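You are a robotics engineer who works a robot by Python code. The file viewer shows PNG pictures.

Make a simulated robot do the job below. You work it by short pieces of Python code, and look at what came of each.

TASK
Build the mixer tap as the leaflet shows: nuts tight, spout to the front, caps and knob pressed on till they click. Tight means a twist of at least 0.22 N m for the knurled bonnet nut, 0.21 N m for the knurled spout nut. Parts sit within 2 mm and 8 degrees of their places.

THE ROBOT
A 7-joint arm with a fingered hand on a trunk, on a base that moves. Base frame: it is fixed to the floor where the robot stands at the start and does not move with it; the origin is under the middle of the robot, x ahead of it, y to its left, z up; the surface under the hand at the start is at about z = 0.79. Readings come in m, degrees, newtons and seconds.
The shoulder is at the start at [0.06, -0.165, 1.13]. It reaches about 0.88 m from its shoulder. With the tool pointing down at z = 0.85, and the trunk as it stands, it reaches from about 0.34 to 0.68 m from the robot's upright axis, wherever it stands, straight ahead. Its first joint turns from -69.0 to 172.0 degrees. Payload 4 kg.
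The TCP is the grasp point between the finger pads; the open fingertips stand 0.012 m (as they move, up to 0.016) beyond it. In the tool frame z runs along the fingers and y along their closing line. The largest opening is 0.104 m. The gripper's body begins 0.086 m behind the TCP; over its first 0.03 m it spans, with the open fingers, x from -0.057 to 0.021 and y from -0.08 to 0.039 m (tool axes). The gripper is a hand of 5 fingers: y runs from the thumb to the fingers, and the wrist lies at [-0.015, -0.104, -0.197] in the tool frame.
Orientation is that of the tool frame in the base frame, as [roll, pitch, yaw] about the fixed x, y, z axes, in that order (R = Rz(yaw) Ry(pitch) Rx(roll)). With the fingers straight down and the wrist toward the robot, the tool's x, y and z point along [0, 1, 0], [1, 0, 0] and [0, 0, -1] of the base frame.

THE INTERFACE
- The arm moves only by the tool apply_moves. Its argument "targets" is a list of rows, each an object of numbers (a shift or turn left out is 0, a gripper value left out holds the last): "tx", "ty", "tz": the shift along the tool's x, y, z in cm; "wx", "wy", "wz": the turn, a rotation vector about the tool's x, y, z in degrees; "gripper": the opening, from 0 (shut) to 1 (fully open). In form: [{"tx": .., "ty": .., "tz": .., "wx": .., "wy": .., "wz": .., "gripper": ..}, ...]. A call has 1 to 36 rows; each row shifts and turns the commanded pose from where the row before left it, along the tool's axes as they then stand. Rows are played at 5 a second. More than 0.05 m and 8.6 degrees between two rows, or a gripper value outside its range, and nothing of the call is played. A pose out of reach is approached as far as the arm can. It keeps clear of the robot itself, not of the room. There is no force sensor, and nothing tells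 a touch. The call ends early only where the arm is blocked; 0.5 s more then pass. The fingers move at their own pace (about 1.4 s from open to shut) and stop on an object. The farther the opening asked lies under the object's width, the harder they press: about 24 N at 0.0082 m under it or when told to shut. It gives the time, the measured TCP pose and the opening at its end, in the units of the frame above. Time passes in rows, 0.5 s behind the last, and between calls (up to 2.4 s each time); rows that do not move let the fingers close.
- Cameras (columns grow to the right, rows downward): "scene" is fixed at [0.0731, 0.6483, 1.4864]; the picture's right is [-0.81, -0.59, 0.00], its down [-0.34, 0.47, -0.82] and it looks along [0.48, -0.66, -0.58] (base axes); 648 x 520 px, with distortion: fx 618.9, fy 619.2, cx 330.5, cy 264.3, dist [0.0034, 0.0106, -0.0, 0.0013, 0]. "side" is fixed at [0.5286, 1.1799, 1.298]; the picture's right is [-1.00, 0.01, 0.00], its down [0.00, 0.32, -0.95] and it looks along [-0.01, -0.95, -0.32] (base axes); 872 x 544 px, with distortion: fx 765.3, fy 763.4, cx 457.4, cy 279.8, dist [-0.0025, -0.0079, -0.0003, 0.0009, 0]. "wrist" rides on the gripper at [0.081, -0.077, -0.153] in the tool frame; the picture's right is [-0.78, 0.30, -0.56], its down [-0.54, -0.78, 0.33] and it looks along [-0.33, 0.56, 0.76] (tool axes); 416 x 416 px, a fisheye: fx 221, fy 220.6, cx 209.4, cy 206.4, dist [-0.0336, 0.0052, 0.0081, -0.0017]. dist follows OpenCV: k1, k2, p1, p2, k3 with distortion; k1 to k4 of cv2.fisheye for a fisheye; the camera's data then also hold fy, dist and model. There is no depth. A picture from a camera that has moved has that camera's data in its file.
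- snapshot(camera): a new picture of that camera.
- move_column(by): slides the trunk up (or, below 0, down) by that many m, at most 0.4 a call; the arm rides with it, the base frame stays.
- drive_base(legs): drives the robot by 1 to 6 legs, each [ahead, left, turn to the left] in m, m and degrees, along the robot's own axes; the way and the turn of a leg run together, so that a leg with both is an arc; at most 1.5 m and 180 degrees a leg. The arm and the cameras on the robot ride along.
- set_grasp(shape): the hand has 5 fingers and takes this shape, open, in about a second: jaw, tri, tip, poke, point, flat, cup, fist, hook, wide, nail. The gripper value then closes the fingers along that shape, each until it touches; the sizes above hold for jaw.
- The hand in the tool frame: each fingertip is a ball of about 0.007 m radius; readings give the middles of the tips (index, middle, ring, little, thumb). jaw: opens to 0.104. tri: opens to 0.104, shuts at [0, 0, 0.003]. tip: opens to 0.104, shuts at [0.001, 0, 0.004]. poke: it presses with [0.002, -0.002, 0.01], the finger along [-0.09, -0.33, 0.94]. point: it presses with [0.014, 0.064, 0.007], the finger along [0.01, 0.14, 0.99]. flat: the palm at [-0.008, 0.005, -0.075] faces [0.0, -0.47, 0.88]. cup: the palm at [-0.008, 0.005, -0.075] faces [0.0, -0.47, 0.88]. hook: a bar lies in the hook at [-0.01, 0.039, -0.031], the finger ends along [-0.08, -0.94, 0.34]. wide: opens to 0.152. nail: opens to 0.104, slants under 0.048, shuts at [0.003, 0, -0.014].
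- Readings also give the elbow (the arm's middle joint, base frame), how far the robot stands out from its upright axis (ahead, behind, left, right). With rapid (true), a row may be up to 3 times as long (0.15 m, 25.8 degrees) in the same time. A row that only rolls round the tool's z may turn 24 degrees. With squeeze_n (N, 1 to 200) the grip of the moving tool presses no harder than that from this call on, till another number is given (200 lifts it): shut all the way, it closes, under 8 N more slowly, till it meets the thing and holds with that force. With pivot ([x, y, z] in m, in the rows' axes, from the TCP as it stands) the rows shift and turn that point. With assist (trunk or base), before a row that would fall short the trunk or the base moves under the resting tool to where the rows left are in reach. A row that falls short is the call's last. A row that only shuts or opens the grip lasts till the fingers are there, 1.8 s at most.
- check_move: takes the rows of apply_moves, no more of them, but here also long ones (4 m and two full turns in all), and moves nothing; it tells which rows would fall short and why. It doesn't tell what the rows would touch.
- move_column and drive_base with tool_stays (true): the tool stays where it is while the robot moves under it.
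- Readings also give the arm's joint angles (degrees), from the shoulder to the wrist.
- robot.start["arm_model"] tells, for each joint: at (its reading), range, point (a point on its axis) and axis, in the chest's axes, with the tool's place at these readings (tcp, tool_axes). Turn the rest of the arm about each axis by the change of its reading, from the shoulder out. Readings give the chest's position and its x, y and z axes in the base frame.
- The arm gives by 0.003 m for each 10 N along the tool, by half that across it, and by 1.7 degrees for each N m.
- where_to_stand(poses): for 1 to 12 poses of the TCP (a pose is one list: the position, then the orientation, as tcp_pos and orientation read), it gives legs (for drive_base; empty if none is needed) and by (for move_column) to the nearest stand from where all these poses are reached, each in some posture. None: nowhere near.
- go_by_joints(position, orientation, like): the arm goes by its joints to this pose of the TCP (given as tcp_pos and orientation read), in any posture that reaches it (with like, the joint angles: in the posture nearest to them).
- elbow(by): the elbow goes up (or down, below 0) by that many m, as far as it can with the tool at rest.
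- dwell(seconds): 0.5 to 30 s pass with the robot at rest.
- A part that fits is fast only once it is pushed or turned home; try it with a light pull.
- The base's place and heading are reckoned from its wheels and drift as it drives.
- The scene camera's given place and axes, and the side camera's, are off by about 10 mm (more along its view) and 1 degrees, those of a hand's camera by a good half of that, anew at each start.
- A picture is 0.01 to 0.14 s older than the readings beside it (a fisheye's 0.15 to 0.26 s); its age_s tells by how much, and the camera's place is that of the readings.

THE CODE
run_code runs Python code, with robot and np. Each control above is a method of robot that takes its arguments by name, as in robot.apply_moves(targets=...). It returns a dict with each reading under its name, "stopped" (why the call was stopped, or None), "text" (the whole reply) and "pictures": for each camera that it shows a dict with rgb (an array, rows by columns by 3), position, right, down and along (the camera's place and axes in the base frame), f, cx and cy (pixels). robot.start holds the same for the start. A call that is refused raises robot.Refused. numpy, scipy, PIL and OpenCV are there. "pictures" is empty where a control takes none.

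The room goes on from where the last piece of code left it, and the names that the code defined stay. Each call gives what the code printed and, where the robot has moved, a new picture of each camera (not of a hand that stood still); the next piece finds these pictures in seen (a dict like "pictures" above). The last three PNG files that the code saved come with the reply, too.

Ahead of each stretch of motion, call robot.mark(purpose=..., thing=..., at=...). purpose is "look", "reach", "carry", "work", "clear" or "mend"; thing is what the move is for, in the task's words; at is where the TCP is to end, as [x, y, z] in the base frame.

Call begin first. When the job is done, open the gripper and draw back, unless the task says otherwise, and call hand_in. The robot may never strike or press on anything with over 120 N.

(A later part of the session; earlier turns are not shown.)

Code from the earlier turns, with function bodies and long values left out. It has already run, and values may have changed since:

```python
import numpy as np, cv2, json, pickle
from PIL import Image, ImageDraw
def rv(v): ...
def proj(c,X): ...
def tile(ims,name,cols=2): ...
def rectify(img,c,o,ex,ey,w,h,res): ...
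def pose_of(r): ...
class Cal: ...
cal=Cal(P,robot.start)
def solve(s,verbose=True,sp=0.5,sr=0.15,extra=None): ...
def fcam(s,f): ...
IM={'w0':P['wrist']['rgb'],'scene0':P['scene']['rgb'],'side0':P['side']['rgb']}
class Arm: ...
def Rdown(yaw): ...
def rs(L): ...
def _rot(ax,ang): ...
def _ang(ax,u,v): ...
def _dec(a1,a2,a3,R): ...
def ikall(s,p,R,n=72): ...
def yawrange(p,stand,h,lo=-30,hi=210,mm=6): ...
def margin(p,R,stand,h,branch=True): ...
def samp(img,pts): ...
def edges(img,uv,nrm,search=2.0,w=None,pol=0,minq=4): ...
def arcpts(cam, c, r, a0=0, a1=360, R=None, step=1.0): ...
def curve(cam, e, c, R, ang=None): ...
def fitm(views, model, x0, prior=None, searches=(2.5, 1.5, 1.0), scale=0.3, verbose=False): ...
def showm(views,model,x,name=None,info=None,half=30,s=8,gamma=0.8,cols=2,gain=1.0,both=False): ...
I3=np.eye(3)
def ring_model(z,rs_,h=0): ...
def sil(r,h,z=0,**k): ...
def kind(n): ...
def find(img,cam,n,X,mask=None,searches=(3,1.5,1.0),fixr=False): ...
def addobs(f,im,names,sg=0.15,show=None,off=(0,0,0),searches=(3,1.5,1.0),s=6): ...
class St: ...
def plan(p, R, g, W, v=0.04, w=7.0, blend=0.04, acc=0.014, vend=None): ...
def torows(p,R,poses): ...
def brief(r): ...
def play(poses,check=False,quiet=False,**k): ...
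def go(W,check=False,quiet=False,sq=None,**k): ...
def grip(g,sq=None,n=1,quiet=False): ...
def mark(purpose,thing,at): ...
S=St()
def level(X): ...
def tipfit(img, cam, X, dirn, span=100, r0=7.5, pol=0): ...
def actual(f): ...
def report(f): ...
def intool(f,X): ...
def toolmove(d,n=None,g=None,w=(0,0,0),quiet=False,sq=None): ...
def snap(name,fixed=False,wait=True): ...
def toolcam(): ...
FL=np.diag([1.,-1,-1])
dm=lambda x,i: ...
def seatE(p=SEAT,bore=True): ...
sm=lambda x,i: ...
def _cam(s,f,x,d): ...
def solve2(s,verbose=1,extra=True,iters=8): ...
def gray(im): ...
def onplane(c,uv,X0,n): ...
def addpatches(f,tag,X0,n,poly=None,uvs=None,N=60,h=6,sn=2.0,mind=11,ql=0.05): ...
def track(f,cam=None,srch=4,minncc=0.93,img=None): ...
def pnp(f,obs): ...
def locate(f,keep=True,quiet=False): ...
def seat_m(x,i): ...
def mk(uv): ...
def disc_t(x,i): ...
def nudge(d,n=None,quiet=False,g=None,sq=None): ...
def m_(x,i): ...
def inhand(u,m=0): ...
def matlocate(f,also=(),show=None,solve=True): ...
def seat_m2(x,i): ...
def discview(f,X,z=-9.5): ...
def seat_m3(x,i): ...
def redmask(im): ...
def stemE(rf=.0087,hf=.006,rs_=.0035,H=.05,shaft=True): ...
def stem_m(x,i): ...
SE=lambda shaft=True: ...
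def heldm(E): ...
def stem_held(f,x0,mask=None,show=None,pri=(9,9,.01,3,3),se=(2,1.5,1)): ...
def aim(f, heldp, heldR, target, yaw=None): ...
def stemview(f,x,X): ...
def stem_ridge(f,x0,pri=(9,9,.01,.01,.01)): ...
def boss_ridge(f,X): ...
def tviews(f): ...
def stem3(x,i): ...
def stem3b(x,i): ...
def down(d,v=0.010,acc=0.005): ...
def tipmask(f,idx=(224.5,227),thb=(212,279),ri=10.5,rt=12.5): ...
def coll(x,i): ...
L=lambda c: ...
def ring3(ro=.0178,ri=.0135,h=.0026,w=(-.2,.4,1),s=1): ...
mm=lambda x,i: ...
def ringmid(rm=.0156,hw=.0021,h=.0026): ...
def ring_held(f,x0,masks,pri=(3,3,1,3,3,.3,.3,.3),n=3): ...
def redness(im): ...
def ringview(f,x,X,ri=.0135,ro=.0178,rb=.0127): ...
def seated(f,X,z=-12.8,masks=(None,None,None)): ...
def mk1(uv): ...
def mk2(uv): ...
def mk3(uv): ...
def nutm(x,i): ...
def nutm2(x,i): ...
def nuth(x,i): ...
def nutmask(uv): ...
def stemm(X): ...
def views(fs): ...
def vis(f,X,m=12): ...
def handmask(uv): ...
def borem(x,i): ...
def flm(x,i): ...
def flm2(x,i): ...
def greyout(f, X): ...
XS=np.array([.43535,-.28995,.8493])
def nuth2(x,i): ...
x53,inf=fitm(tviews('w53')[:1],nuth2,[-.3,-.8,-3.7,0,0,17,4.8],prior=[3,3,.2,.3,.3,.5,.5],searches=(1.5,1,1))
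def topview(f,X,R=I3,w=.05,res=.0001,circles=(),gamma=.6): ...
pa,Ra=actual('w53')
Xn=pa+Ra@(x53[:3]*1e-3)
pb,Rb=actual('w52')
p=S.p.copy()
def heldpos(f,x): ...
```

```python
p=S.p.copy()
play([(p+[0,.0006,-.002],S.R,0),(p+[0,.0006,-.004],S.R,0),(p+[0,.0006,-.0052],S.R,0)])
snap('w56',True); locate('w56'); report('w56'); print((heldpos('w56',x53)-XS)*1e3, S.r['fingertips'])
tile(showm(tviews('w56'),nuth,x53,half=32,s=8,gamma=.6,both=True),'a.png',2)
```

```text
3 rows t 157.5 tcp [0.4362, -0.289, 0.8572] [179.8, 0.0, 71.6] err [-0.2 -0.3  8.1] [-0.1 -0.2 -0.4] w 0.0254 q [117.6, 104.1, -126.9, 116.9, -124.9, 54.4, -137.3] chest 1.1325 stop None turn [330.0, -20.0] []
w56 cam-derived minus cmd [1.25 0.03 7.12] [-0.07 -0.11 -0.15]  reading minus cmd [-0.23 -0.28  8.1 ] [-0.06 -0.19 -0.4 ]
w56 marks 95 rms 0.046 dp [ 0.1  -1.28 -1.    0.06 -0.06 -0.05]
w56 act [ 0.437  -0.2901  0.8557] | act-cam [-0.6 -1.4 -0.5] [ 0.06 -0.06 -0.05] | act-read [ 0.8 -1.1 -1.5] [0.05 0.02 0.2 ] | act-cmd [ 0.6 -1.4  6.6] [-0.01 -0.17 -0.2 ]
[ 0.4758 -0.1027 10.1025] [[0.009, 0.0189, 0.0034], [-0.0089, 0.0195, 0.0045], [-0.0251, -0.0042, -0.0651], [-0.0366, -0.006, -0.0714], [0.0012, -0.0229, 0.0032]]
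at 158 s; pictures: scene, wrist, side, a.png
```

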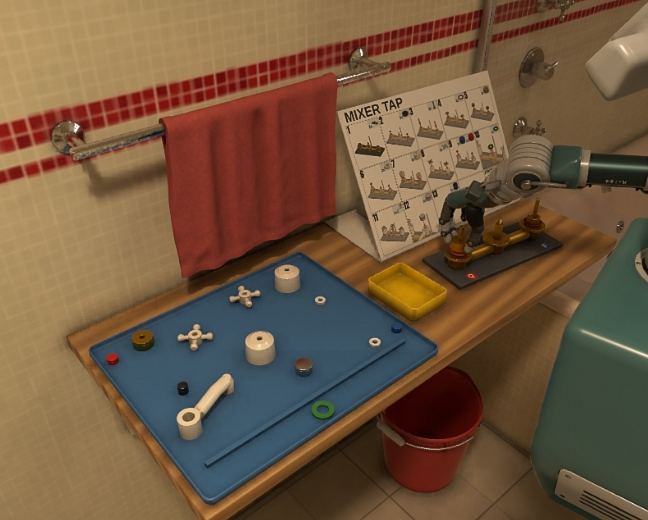

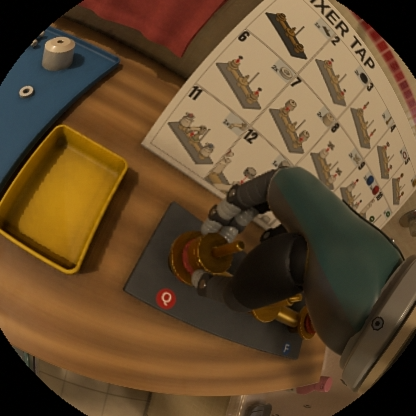

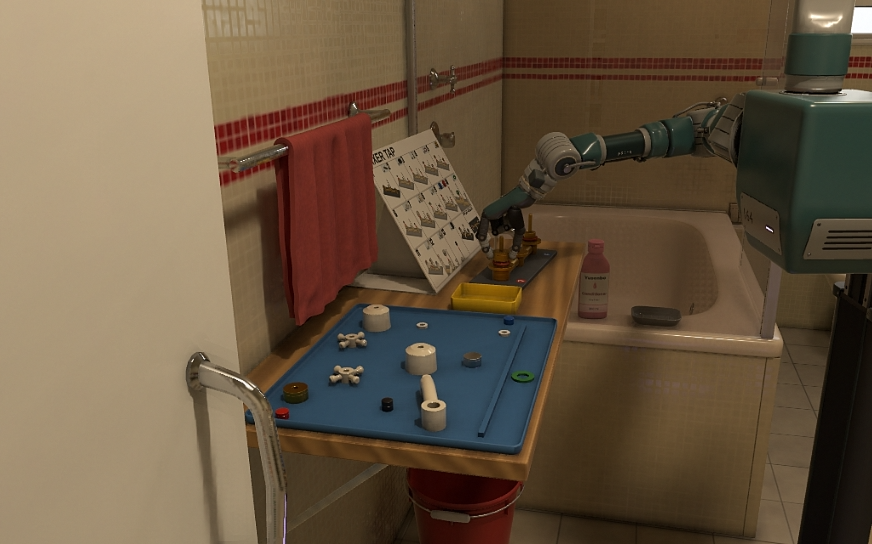

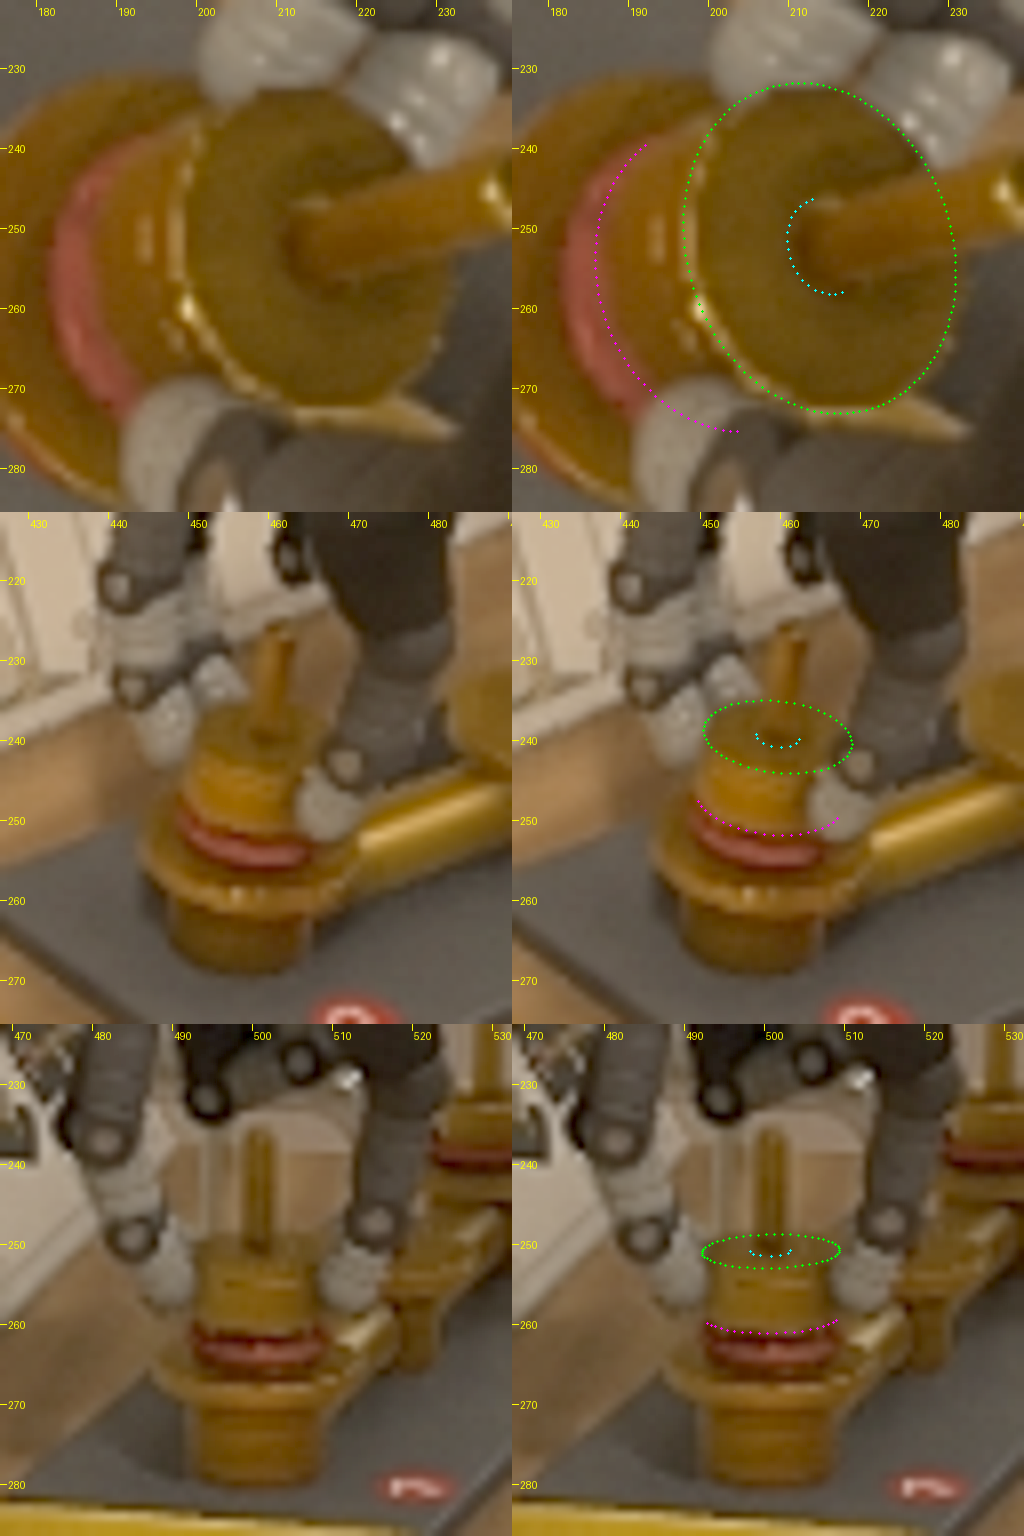

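```python
def yawof(R): return np.degrees(np.arctan2(R[1,0],R[0,0]))
def turnposes(deg,hn,dz=0,dxy=(0,0),g=None,w=8.4,acc=4.):
    # clockwise from above by deg, about the vertical through the held point hn (tool, mm)
    A=S.p+S.R@(np.array([hn[0],hn[1],0])*1e-3)
    for n in range(1,200):
        i=np.arange(n); sp=np.minimum(w,np.minimum((i+.8)*acc,(n-i-.2)*acc))
        if sp.sum()>=abs(deg): break
    u=np.cumsum(sp)/sp.sum(); g=S.g if g is None else g; P=[]
    for s in u:
        R=rv([0,0,-deg*s])@S.R; P.append((A+np.r_[dxy,dz]*1e-3*s-R@(np.array([hn[0],hn[1],0])*1e-3),R,g))
    return P
nm=[n for n,q in cal.patch.items() if abs(q['n'][2])<.9]; print(cal.patch[nm[0]]['n'],cal.pts[nm[0]])
mark('work','bonnet nut',[XS[0],XS[1],.853])
P=turnposes(130,(-.3,-1.0),dz=0.3,dxy=(-.4,-.2)); play(P,check=True)
play(P,squeeze_n=14)
snap('w57',True); locate('w57'); report('w57'); print((heldpos('w57',x53)-XS)*1e3, S.r['fingertips'])
tile(showm(tviews('w57'),nuth,x53,half=32,s=8,gamma=.6,both=True),'a.png',2)
```

```text
[-0.8285  0.2571  0.4974] [ 0.6411 -0.2631  0.9416]
check: every row is in reach
fingertips at the last pose, as now bent (base frame): [[0.422, -0.308, 0.848], [0.412, -0.292, 0.848], [0.423, -0.267, 0.917], [0.419, -0.255, 0.923], [0.453, -0.279, 0.849]]
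17 rows t 161.8 tcp [0.4357, -0.2907, 0.854] [-179.8, -0.1, -57.7] err [ 1.4 -1.   4.6] [ 0.  -0.2  0.3] w 0.0269 q [99.2, 67.6, -116.0, 89.7, -93.9, 108.7, -11.6] chest 1.1338 stop None turn [200.0, -150.0] []
w57 cam-derived minus cmd [-0.26 -1.89  4.94] [ 0.03 -0.31  0.15]  reading minus cmd [ 1.4  -1.02  4.6 ] [-0.06 -0.28  0.  ]
w57 marks 32 rms 0.128 dp [0.21 0.32 0.29 0.03 0.1  0.03]
w57 act [ 0.4351 -0.2908  0.8545] | act-cam [1.  0.8 0.1] [0.03 0.1  0.03] | act-read [-0.6 -0.1  0.5] [0.13 0.07 0.18] | act-cmd [ 0.8 -1.1  5.1] [ 0.07 -0.21  0.18]
[0.5431 0.0158 8.8691] [[0.0101, 0.0185, 0.004], [-0.0089, 0.0195, 0.0045], [-0.0251, -0.0042, -0.0651], [-0.0366, -0.006, -0.0714], [0.0005, -0.0219, 0.0031]]
at 162 s; pictures: scene, wrist, side, a.png
```

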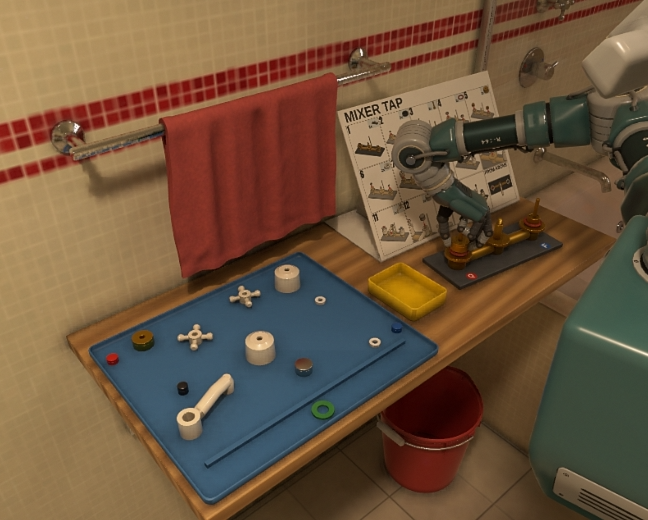

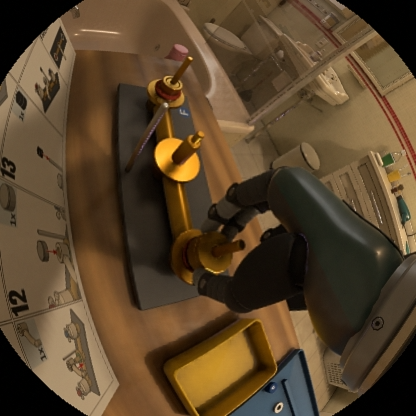

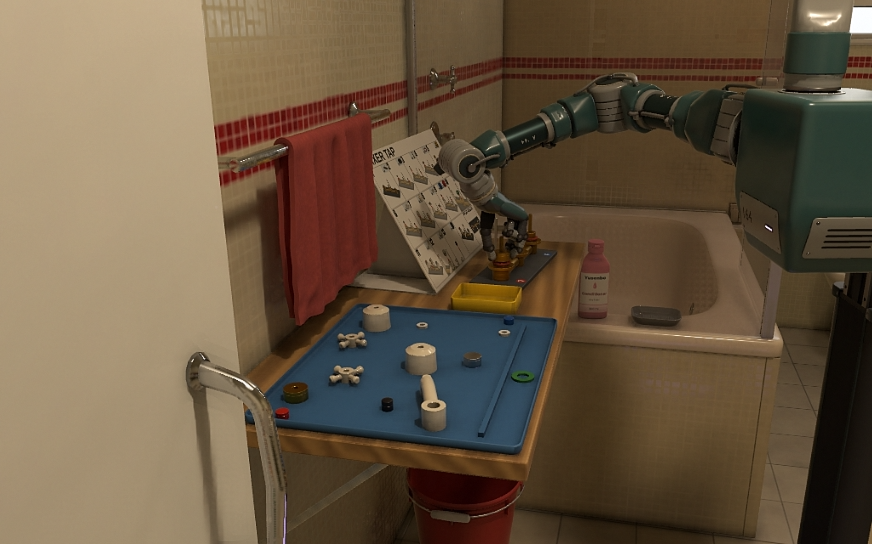

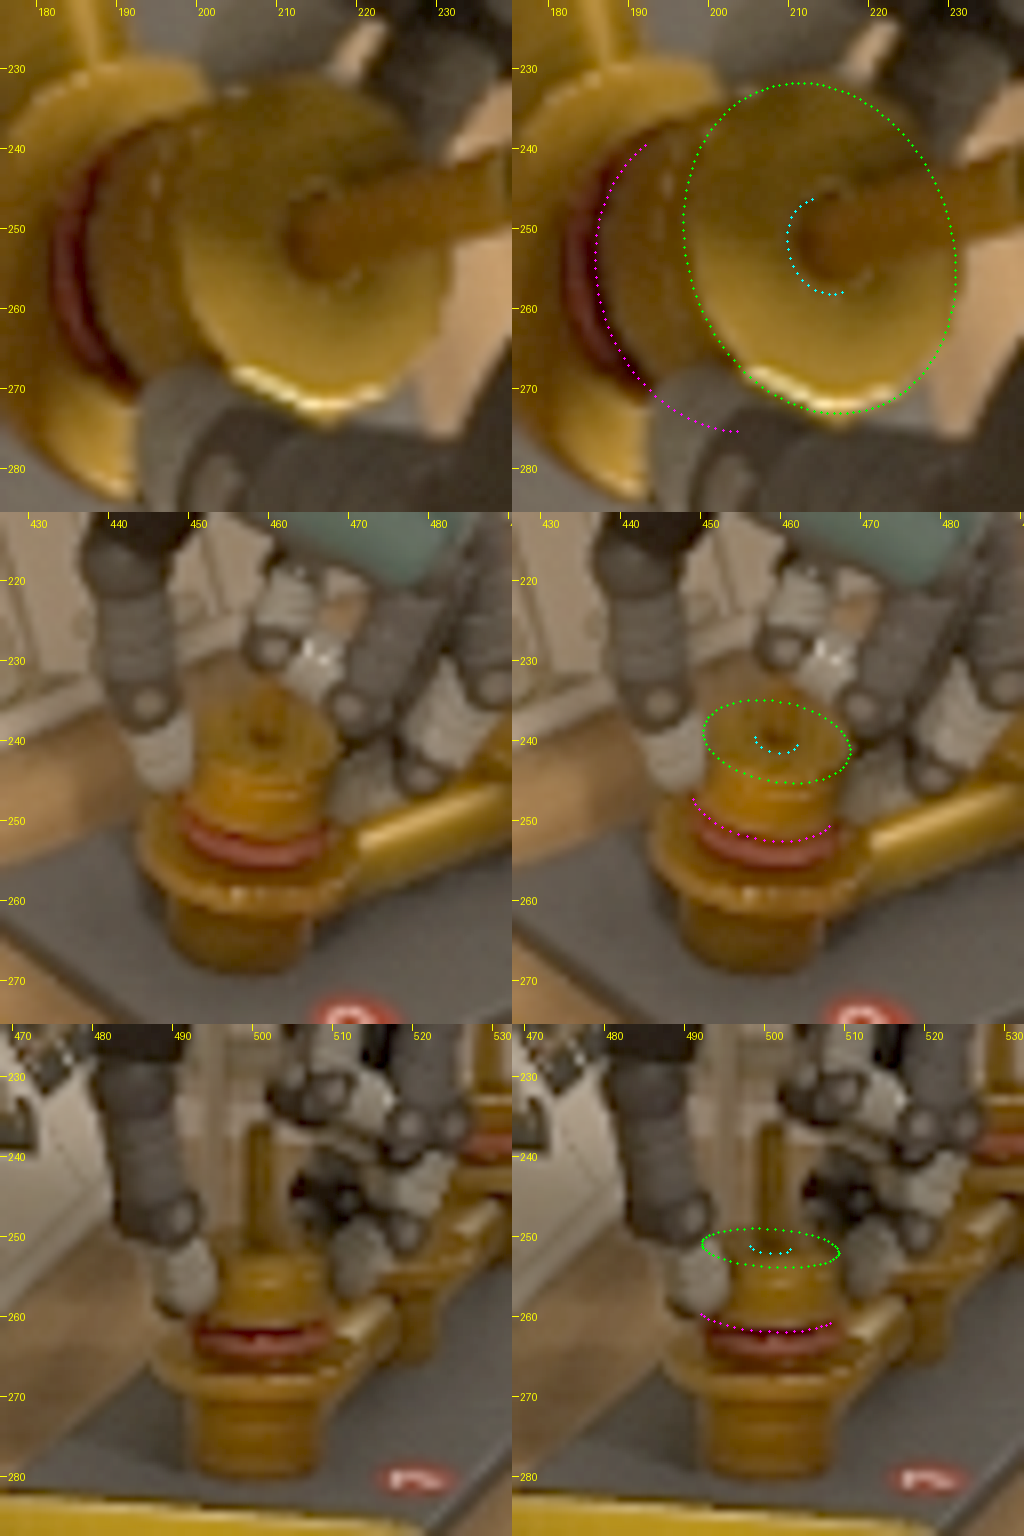

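```python
P=turnposes(105,(-.3,-1.0),dz=-0.6,dxy=(-.3,0)); c=play(P,check=True)
if 'every row is in reach' in c['text']:
    play(P)
    snap('w58',True); locate('w58'); report('w58'); print((heldpos('w58',x53)-XS)*1e3, S.r['fingertips'])
    tile(showm(tviews('w58'),nuth,x53,half=32,s=8,gamma=.6,both=True),'a.png',2)
```

```text
check: every row is in reach
fingertips at the last pose, as now bent (base frame): [[0.418, -0.274, 0.848], [0.436, -0.268, 0.848], [0.458, -0.285, 0.917], [0.47, -0.284, 0.923], [0.438, -0.31, 0.849]]
15 rows t 165.6 tcp [0.4343, -0.2877, 0.854] [-179.9, 0.1, -163.0] err [0.2 0.3 5.2] [-0.1 -0.1 -0. ] w 0.0269 q [91.2, 76.7, -106.4, 71.4, -51.5, 91.5, 62.9] chest 1.136 stop None turn [90.0, -250.0] []
w58 cam-derived minus cmd [ 0.83 -0.91  5.34] [-0.2  -0.29 -0.01]  reading minus cmd [0.29 0.22 5.3 ] [-0.13 -0.25 -0.1 ]
w58 marks 24 rms 0.073 dp [ 0.29  0.19 -0.44  0.09  0.05  0.07]
w58 act [ 0.435  -0.2882  0.8537] | act-cam [ 0.   0.8 -0.5] [0.09 0.05 0.07] | act-read [ 0.6 -0.4 -0.4] [0.02 0.01 0.16] | act-cmd [ 0.9 -0.2  4.9] [-0.11 -0.24  0.06]
[0.2371 0.7508 8.0878] [[0.0086, 0.0177, 0.0043], [-0.0092, 0.0183, 0.0037], [-0.0251, -0.0042, -0.0651], [-0.0366, -0.006, -0.0714], [0.0006, -0.0237, 0.0031]]
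at 166 s; pictures: scene, wrist, side, a.png
```

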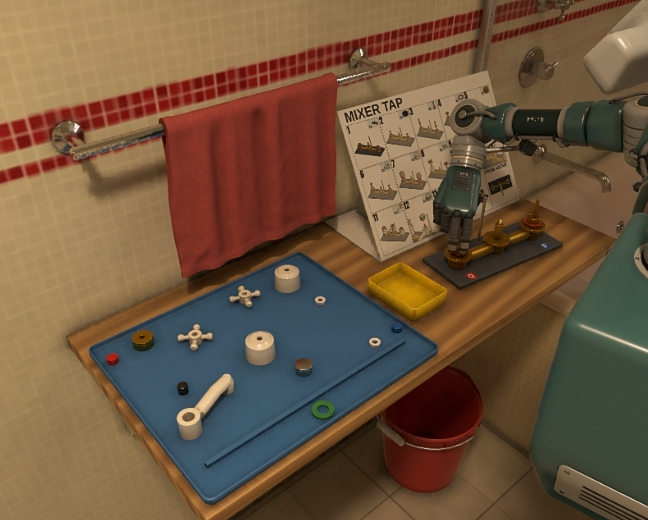

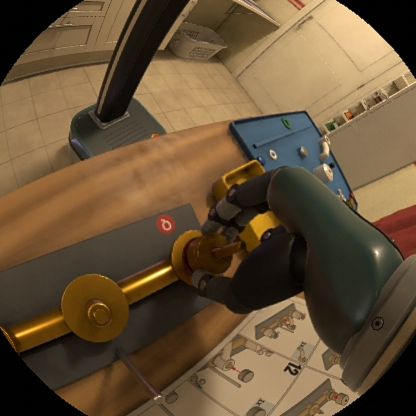

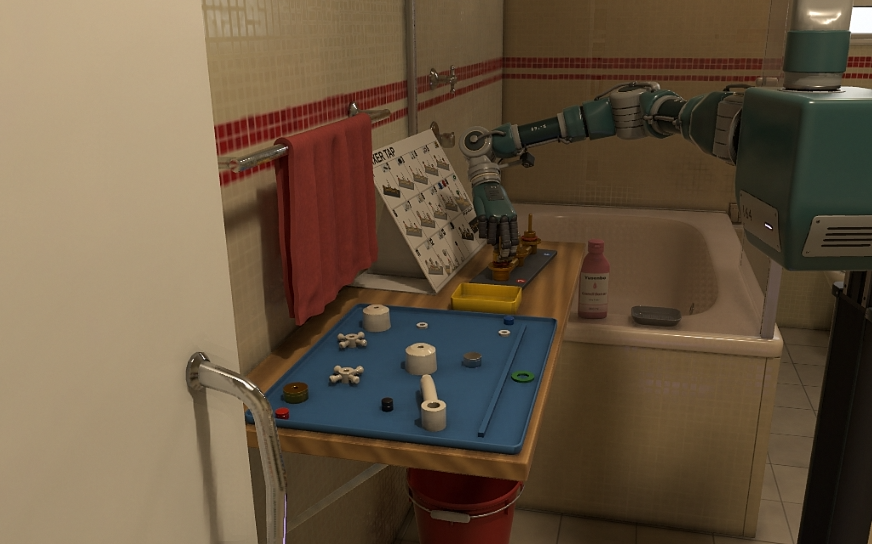

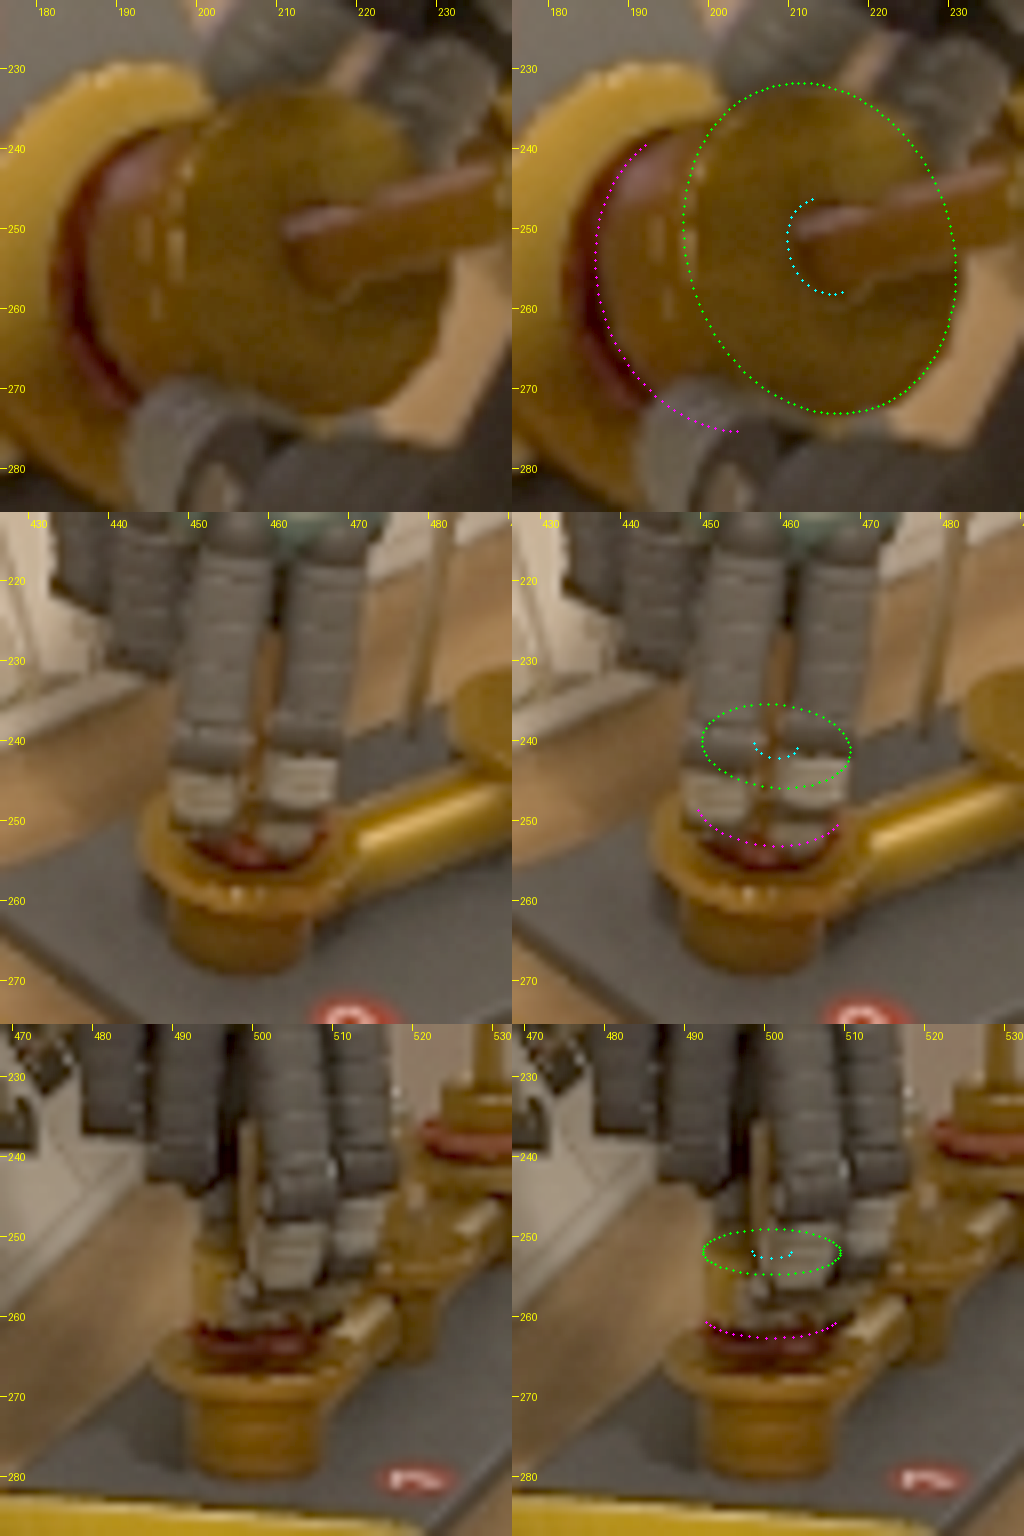

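```python
def backposes(deg,pend,g,w=15.,acc=4.):
    # free anticlockwise roll; the small shift to pend is made in the slow last rows
    for n in range(1,200):
        i=np.arange(n); sp=np.minimum(w,np.minimum((i+1.)*acc,(n-i-.2)*acc))
        if sp.sum()>=abs(deg): break
    sp=sp*abs(deg)/sp.sum(); P=[]; a=0; R0=S.R; p0=S.p.copy(); sh=[0.]*(n-2)+[.6,1.]
    for k in range(n):
        a+=sp[k]*np.sign(deg); P.append((p0+(pend-p0)*sh[k],R0@rv([0,0,-a]),g))
    return P
def regrip(deg,A,hn,z,gopen=.42,sq=14):
    R1=S.R@rv([0,0,-deg]); pend=np.r_[A[:2],z]-R1@(np.array([hn[0],hn[1],0])*1e-3)
    P=[(S.p,S.R,gopen)]+backposes(deg,pend,gopen)+[(pend,R1,0)]*2
    return play(P,squeeze_n=sq)
AL=XS-np.array([.0005,-.001,0]); HN=(-.2,-.9)
mark('work','bonnet nut',[XS[0],XS[1],.853])
regrip(235,AL,HN,.8512)
snap('w59',True); locate('w59'); report('w59'); print(S.r['fingertips'])
def nutonaxis(f,X,z0,mask=None):
    m=lambda x,i:(np.array([X[0]+x[0]*1e-3,X[1]+x[1]*1e-3,X[2]+x[2]*1e-3]),I3,[dict(r=.0171,z=0,a=(80,280)),dict(r=.0171,z=0,a=(-60,80),pol=2),dict(r=.0171,z=-.0167,a=(-60,60))])
    V=views([f]); x,inf=fitm(V,m,[0,0,z0],prior=[.1,.1,3],searches=(1.5,1,1)); print(f,'nut top over rim',x.round(2),inf['sd'].round(2),inf['per'])
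    return x,showm(views([f,'scene'+f,'side'+f]),m,x,half=30,s=8,gamma=.6,both=True)
for f,z0 in(('w55',11),('w56',11),('w57',10),('w58',9),('w59',9)): x,ims=nutonaxis(f,XS,z0)
tile(ims,'a.png',2)
```

```text
22 rows t 173.0 tcp [0.4352, -0.2905, 0.855] [179.8, 0.0, 71.7] err [-0.6 -1.5  3.8] [-0.1 -0.2 -0.3] w 0.0276 q [105.1, 102.6, -117.5, 117.2, -124.9, 51.2, -134.5] chest 1.1348 stop None turn [330.0, -20.0] []
w59 cam-derived minus cmd [-0.25 -1.56  3.84] [ 0.01 -0.06 -0.18]  reading minus cmd [-0.67 -1.46  4.  ] [-0.06 -0.19 -0.3 ]
w59 marks 94 rms 0.057 dp [-0.08  0.81 -0.16 -0.01 -0.04 -0.06]
w59 act [ 0.4352 -0.2897  0.855 ] | act-cam [-0.3  0.9 -0.1] [-0.01 -0.04 -0.06] | act-read [ 0.1  0.8 -0.2] [0.06 0.09 0.07] | act-cmd [-0.5 -0.7  3.8] [ 0.   -0.1  -0.23]
[[0.0087, 0.0197, 0.0041], [-0.0077, 0.0211, 0.0025], [-0.0252, -0.0058, -0.0633], [-0.0358, -0.0066, -0.0699], [-0.0002, -0.0203, 0.0035]]
w55 nut top over rim [ 0.32 -1.03  9.97] [0.16 0.33 0.53] [(0, 0, 63, -0.04), (0, 1, 49, -0.0), (0, 2, 34, -0.06)]
w56 nut top over rim [ 0.76 -1.63  8.96] [0.14 0.3  0.47] [(0, 0, 65, 0.02), (0, 1, 49, -0.03), (0, 2, 37, -0.01)]
w57 nut top over rim [ 0.07 -0.57  9.93] [0.21 0.12 0.32] [(0, 0, 64, 0.03), (0, 1, 32, -0.46), (0, 2, 35, 0.27)]
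w58 nut top over rim [ 0.25 -0.29  9.86] [0.17 0.25 0.43] [(0, 0, 62, -0.01), (0, 1, 36, -0.22), (0, 2, 40, 0.07)]
w59 nut top over rim [ 0.49 -1.28  8.43] [0.18 0.36 0.54] [(0, 0, 60, -0.02), (0, 1, 45, -0.16), (0, 2, 33, 0.2)]
at 174 s; pictures: scene, wrist, side, a.png
```

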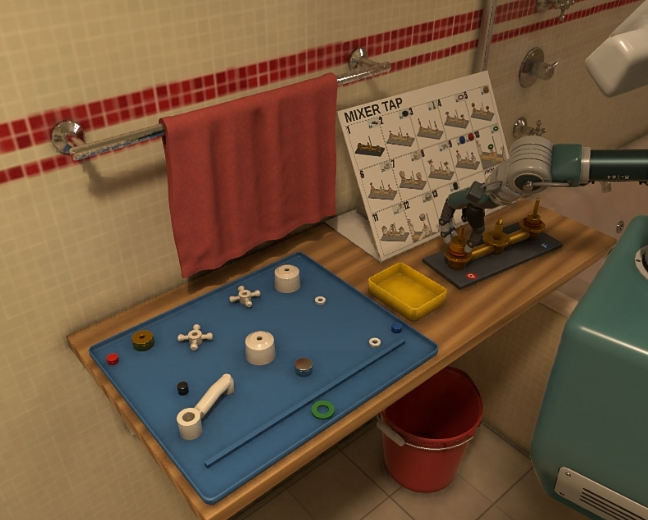

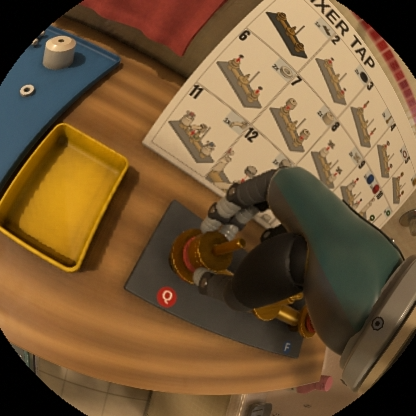

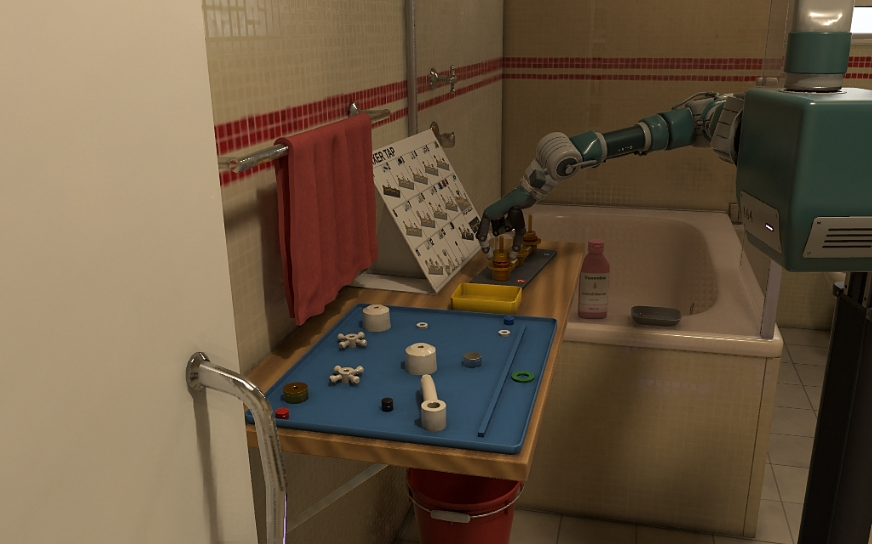

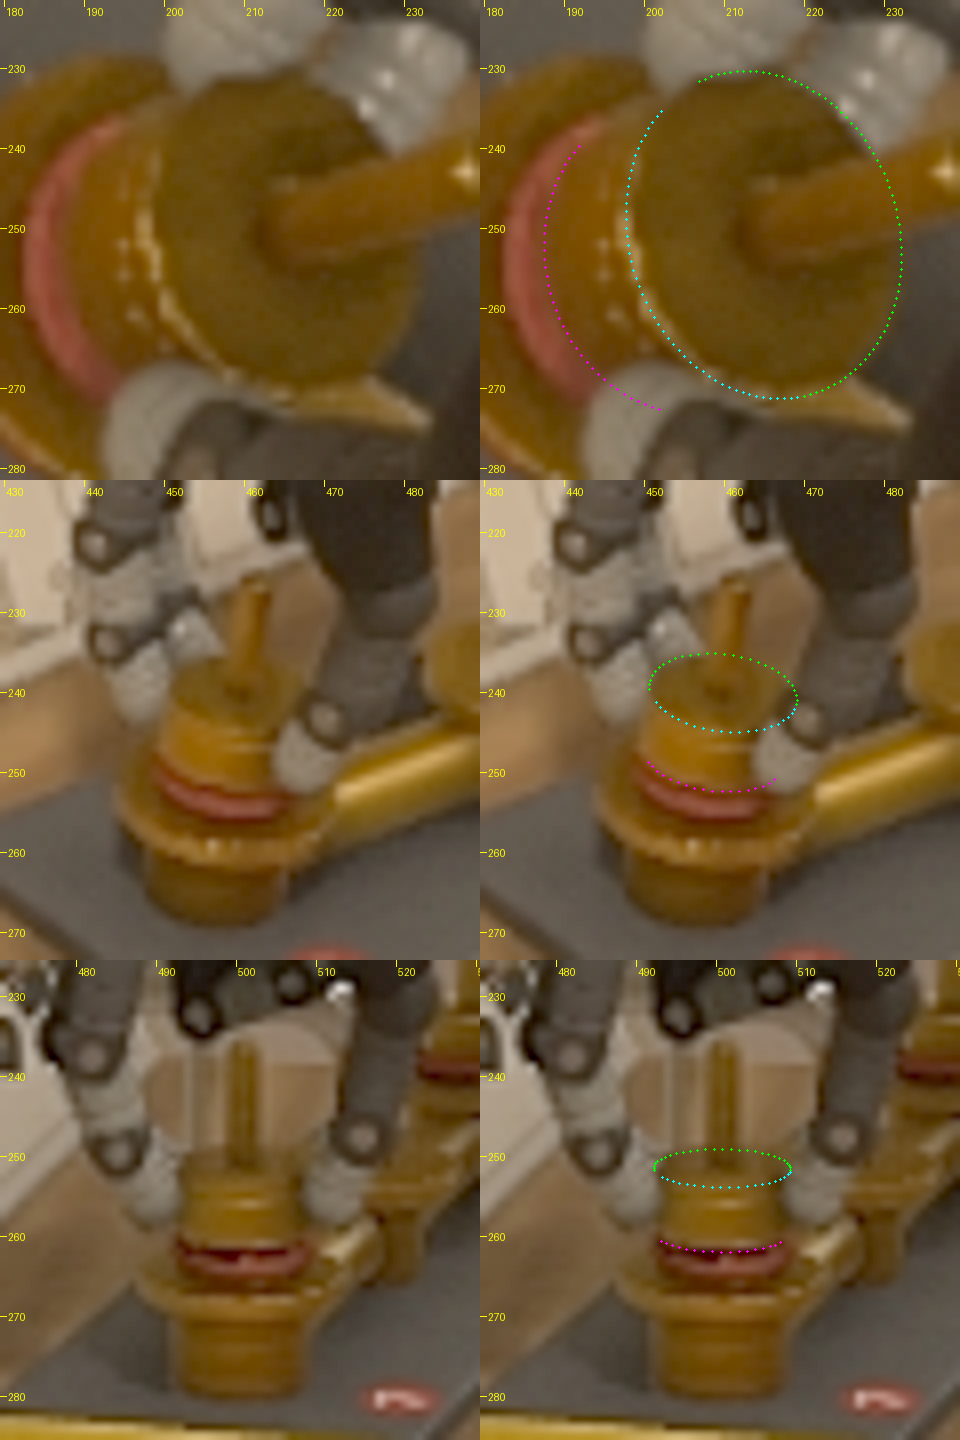

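```python
def prof(key,X,zs,halfw=5):
    k='side' if key.startswith('side') else 'scene'; c=cal.cam(k); v=c['pos']-X; v[2]=0; v/=np.linalg.norm(v); t=np.cross([0,0,1],v)
    P=np.array([[X+v*np.sqrt(.017**2-(o*1e-3)**2)+t*o*1e-3+[0,0,z*1e-3] for z in zs] for o in np.arange(-halfw,halfw+.1,1)])
    return samp(IM[key],proj(c,P.reshape(-1,3)).reshape(P.shape[:2]+(2,))).mean(0)
import matplotlib; matplotlib.use('Agg')
```

```text
Traceback (most recent call last):
  File "code96", line 5, in <module>
    import matplotlib; matplotlib.use('Agg')
    ^^^^^^^^^^^^^^^^^
ModuleNotFoundError: No module named 'matplotlib'
at 174 s; pictures: none, as the robot has not moved
```

```python
def prof(key,X,zs,halfw=5):
    k='side' if key.startswith('side') else 'scene'; c=cal.cam(k); v=c['pos']-X; v[2]=0; v/=np.linalg.norm(v); t=np.cross([0,0,1],v)
    P=np.array([[X+v*np.sqrt(.017**2-(o*1e-3)**2)+t*o*1e-3+[0,0,z*1e-3] for z in zs] for o in np.arange(-halfw,halfw+.1,1)])
    return samp(IM[key],proj(c,P.reshape(-1,3)).reshape(P.shape[:2]+(2,))).mean(0)
def plot(curves,xs,name=None,size=(760,460),labels=None,yr=None):
    im=Image.new('RGB',size,'white'); d=ImageDraw.Draw(im); A=np.array(curves); lo,hi=yr or (A.min(),A.max())
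    f=lambda x,y:(30+(x-xs[0])/(xs[-1]-xs[0])*(size[0]-40),size[1]-20-(y-lo)/(hi-lo+1e-9)*(size[1]-30))
    for x in np.arange(np.ceil(min(xs)/2)*2,max(xs),2): d.line([f(x,lo),f(x,hi)],fill=(225,225,225)); d.text((f(x,lo)[0]-6,size[1]-15),'%g'%x,fill='black')
    cols=['black','red','green','blue','magenta','orange','cyan','gray','brown']
    for i,cv in enumerate(curves):
        d.line([f(x,y) for x,y in zip(xs,cv)],fill=cols[i%9],width=2)
        if labels: d.text((40,10+12*i),str(labels[i]),fill=cols[i%9])
    if name: im.save(name)
    return im
zs=np.arange(-22,18,.25); F=['w54','w55','w56','w57','w59']
tile([plot([prof(k+f,XS,zs)[:,1] for f in F],zs,labels=F) for k in('side','scene')],'a.png',2)
```

```text
at 174 s; pictures: a.png
```

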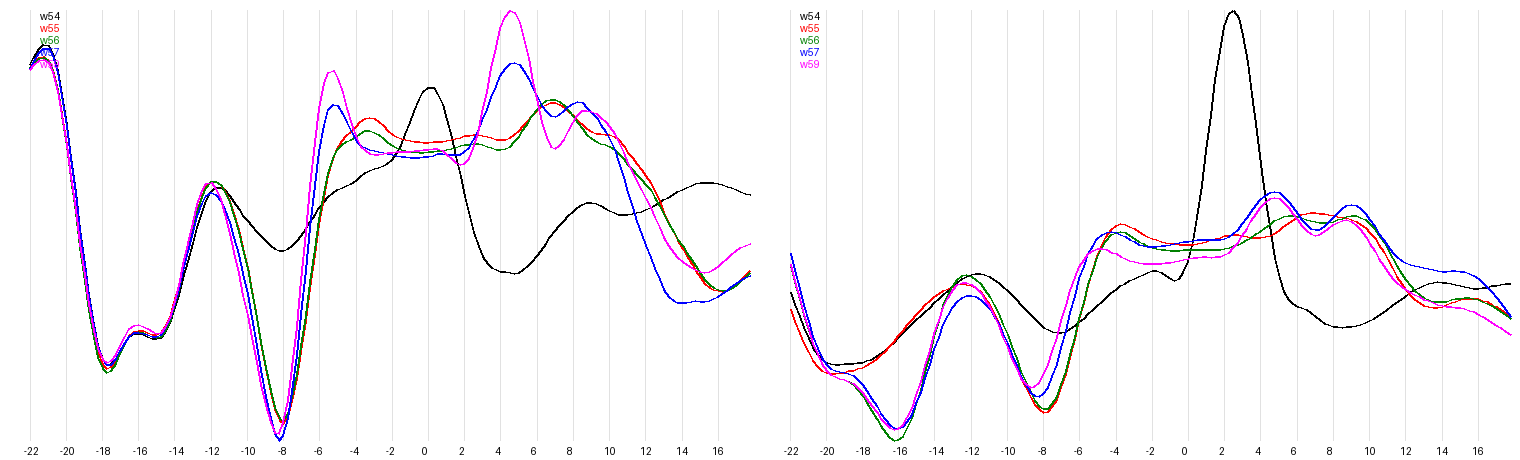

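```python
def polyphase(f,X,ztop,rr=(15.0,19.0),skip=None):
    # phase of the 12-sided outline in the base frame
    c=cal.cam(f); A=np.radians(np.arange(0,360,2.)); r=np.arange(rr[0],rr[1],.1)*1e-3
    P=X+np.stack([np.cos(A)[:,None]*r,np.sin(A)[:,None]*r,0*A[:,None]*r+ztop*1e-3],2)
    I=samp(IM[f],proj(c,P.reshape(-1,3)).reshape(P.shape[:2]+(2,))); return I
def nuttop(f,X,z): return topview(f,X+[0,0,z*1e-3],w=.046,res=.00011,circles=[(0,0,17.2)])
def tooltop(f,X,z,w=.046,res=.00011,circles=()):
    pa,Ra=actual(f); return topview(f,X+[0,0,z*1e-3],R=rv([0,0,yawof(Ra)-72]),w=w,res=res,circles=circles)
P=turnposes(125,HN,dz=-0.7); play(P,squeeze_n=8)
snap('w60',True); locate('w60'); report('w60'); print(S.r['fingertips'])
tile([tooltop(f,XS,z) for f,z in(('w56',11),('w57',10.3),('w58',9.7),('w59',9.7),('w60',9))],'a.png',3)
F=['w56','w57','w59','w60']; tile([plot([prof(k+f,XS,zs)[:,1] for f in F],zs,labels=F) for k in('side','scene')],'b.png',2)
```

```text
17 rows t 177.3 tcp [0.4363, -0.2899, 0.8543] [179.8, -0.4, -53.4] err [ 2.  -0.2  3.8] [-0.4 -0.1 -0.4] w 0.027 q [97.3, 68.5, -113.5, 91.8, -97.4, 109.1, -14.4] chest 1.1371 stop None turn [200.0, -140.0] []
w60 cam-derived minus cmd [ 0.16 -1.3   3.82] [-0.24 -0.16 -0.23]  reading minus cmd [ 1.95 -0.25  3.8 ] [-0.44 -0.08 -0.4 ]
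w60 marks 34 rms 0.127 dp [ 0.17 -0.62  0.26  0.03  0.04  0.03]
w60 act [ 0.4355 -0.291   0.8546] | act-cam [ 1.1 -0.1  0.3] [0.03 0.04 0.03] | act-read [-0.7 -1.1  0.3] [ 0.23 -0.04  0.21] | act-cmd [ 1.2 -1.4  4.1] [-0.21 -0.12 -0.19]
[[0.0087, 0.0197, 0.0041], [-0.009, 0.0202, 0.003], [-0.0243, -0.0038, -0.0659], [-0.0373, -0.0058, -0.0701], [-0.0003, -0.0231, 0.0025]]
at 178 s; pictures: scene, wrist, side, a.png, b.png
```

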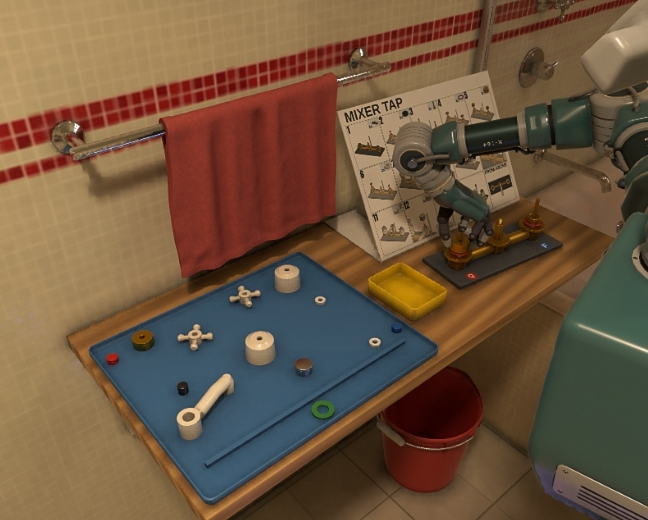

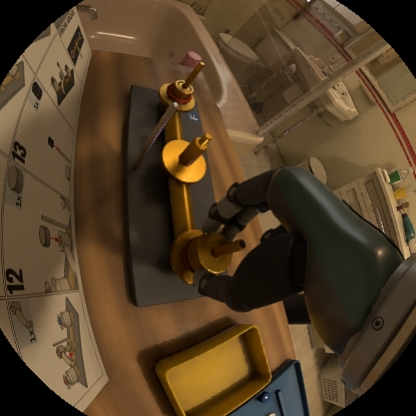

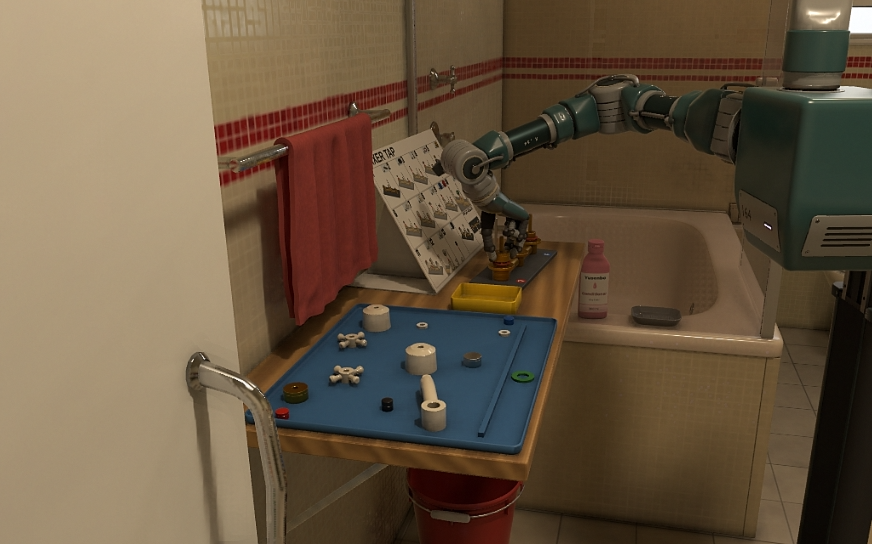

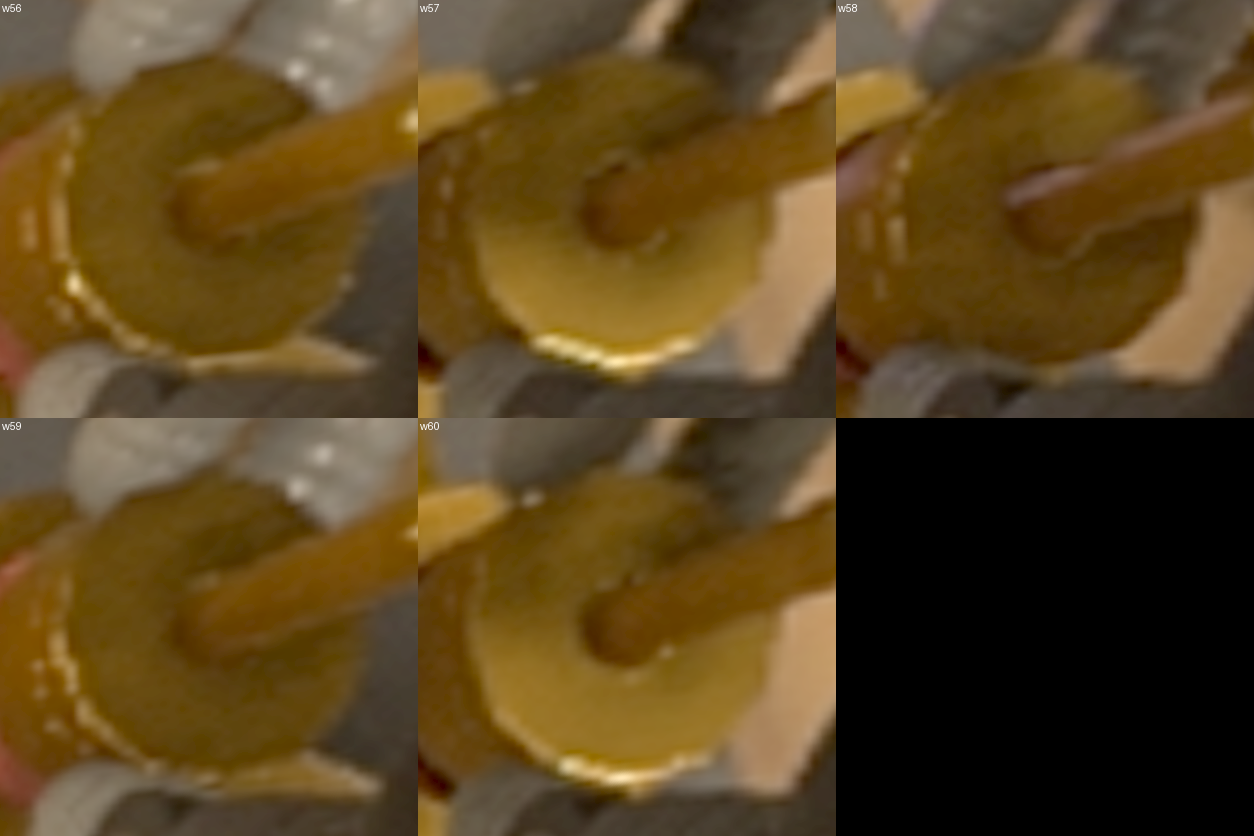

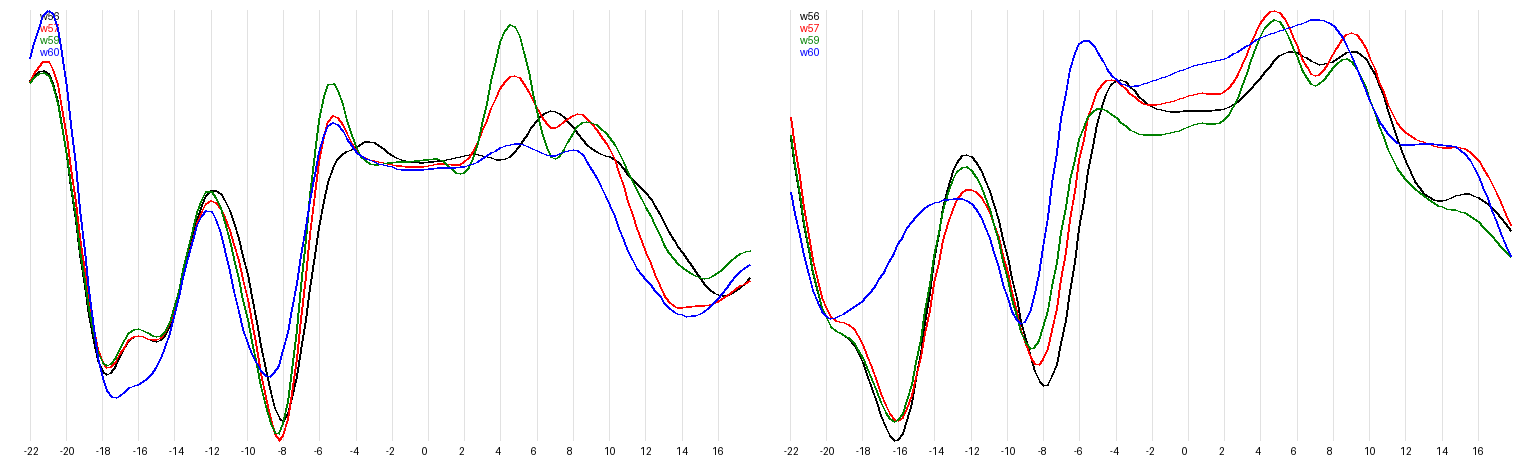

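```python
P=turnposes(115,HN,dz=-0.7,dxy=(-.3,0)); play(P,squeeze_n=8)
snap('w61',True); locate('w61'); report('w61'); print(S.r['fingertips'])
tile([tooltop(f,XS,z) for f,z in(('w58',9.7),('w59',9.7),('w60',9),('w61',8.4))],'a.png',2)
```

```text
16 rows t 181.5 tcp [0.4343, -0.29, 0.8542] [179.8, -0.2, -168.3] err [ 0.1 -1.9  4.4] [ 0.2  0.2 -0.3] w 0.0267 q [88.2, 78.3, -102.6, 72.1, -51.2, 89.7, 67.2] chest 1.1365 stop None turn [90.0, -260.0] []
w61 cam-derived minus cmd [0.3  0.85 4.6 ] [ 0.23  0.25 -0.24]  reading minus cmd [ 0.13 -1.89  4.5 ] [ 0.15  0.24 -0.3 ]
w61 marks 19 rms 0.063 dp [ 0.29 -0.57 -0.07 -0.07 -0.04  0.07]
w61 act [ 0.4347 -0.2892  0.8543] | act-cam [ 0.2 -1.9 -0.1] [-0.07 -0.04  0.07] | act-read [ 0.4  0.8 -0. ] [-0.   -0.03  0.13] | act-cmd [ 0.5 -1.1  4.5] [ 0.15  0.2  -0.17]
[[0.0087, 0.0197, 0.0041], [-0.009, 0.0202, 0.003], [-0.0243, -0.0038, -0.0659], [-0.0373, -0.0058, -0.0701], [-0.0008, -0.0232, 0.0027]]
at 182 s; pictures: scene, wrist, side, a.png
```

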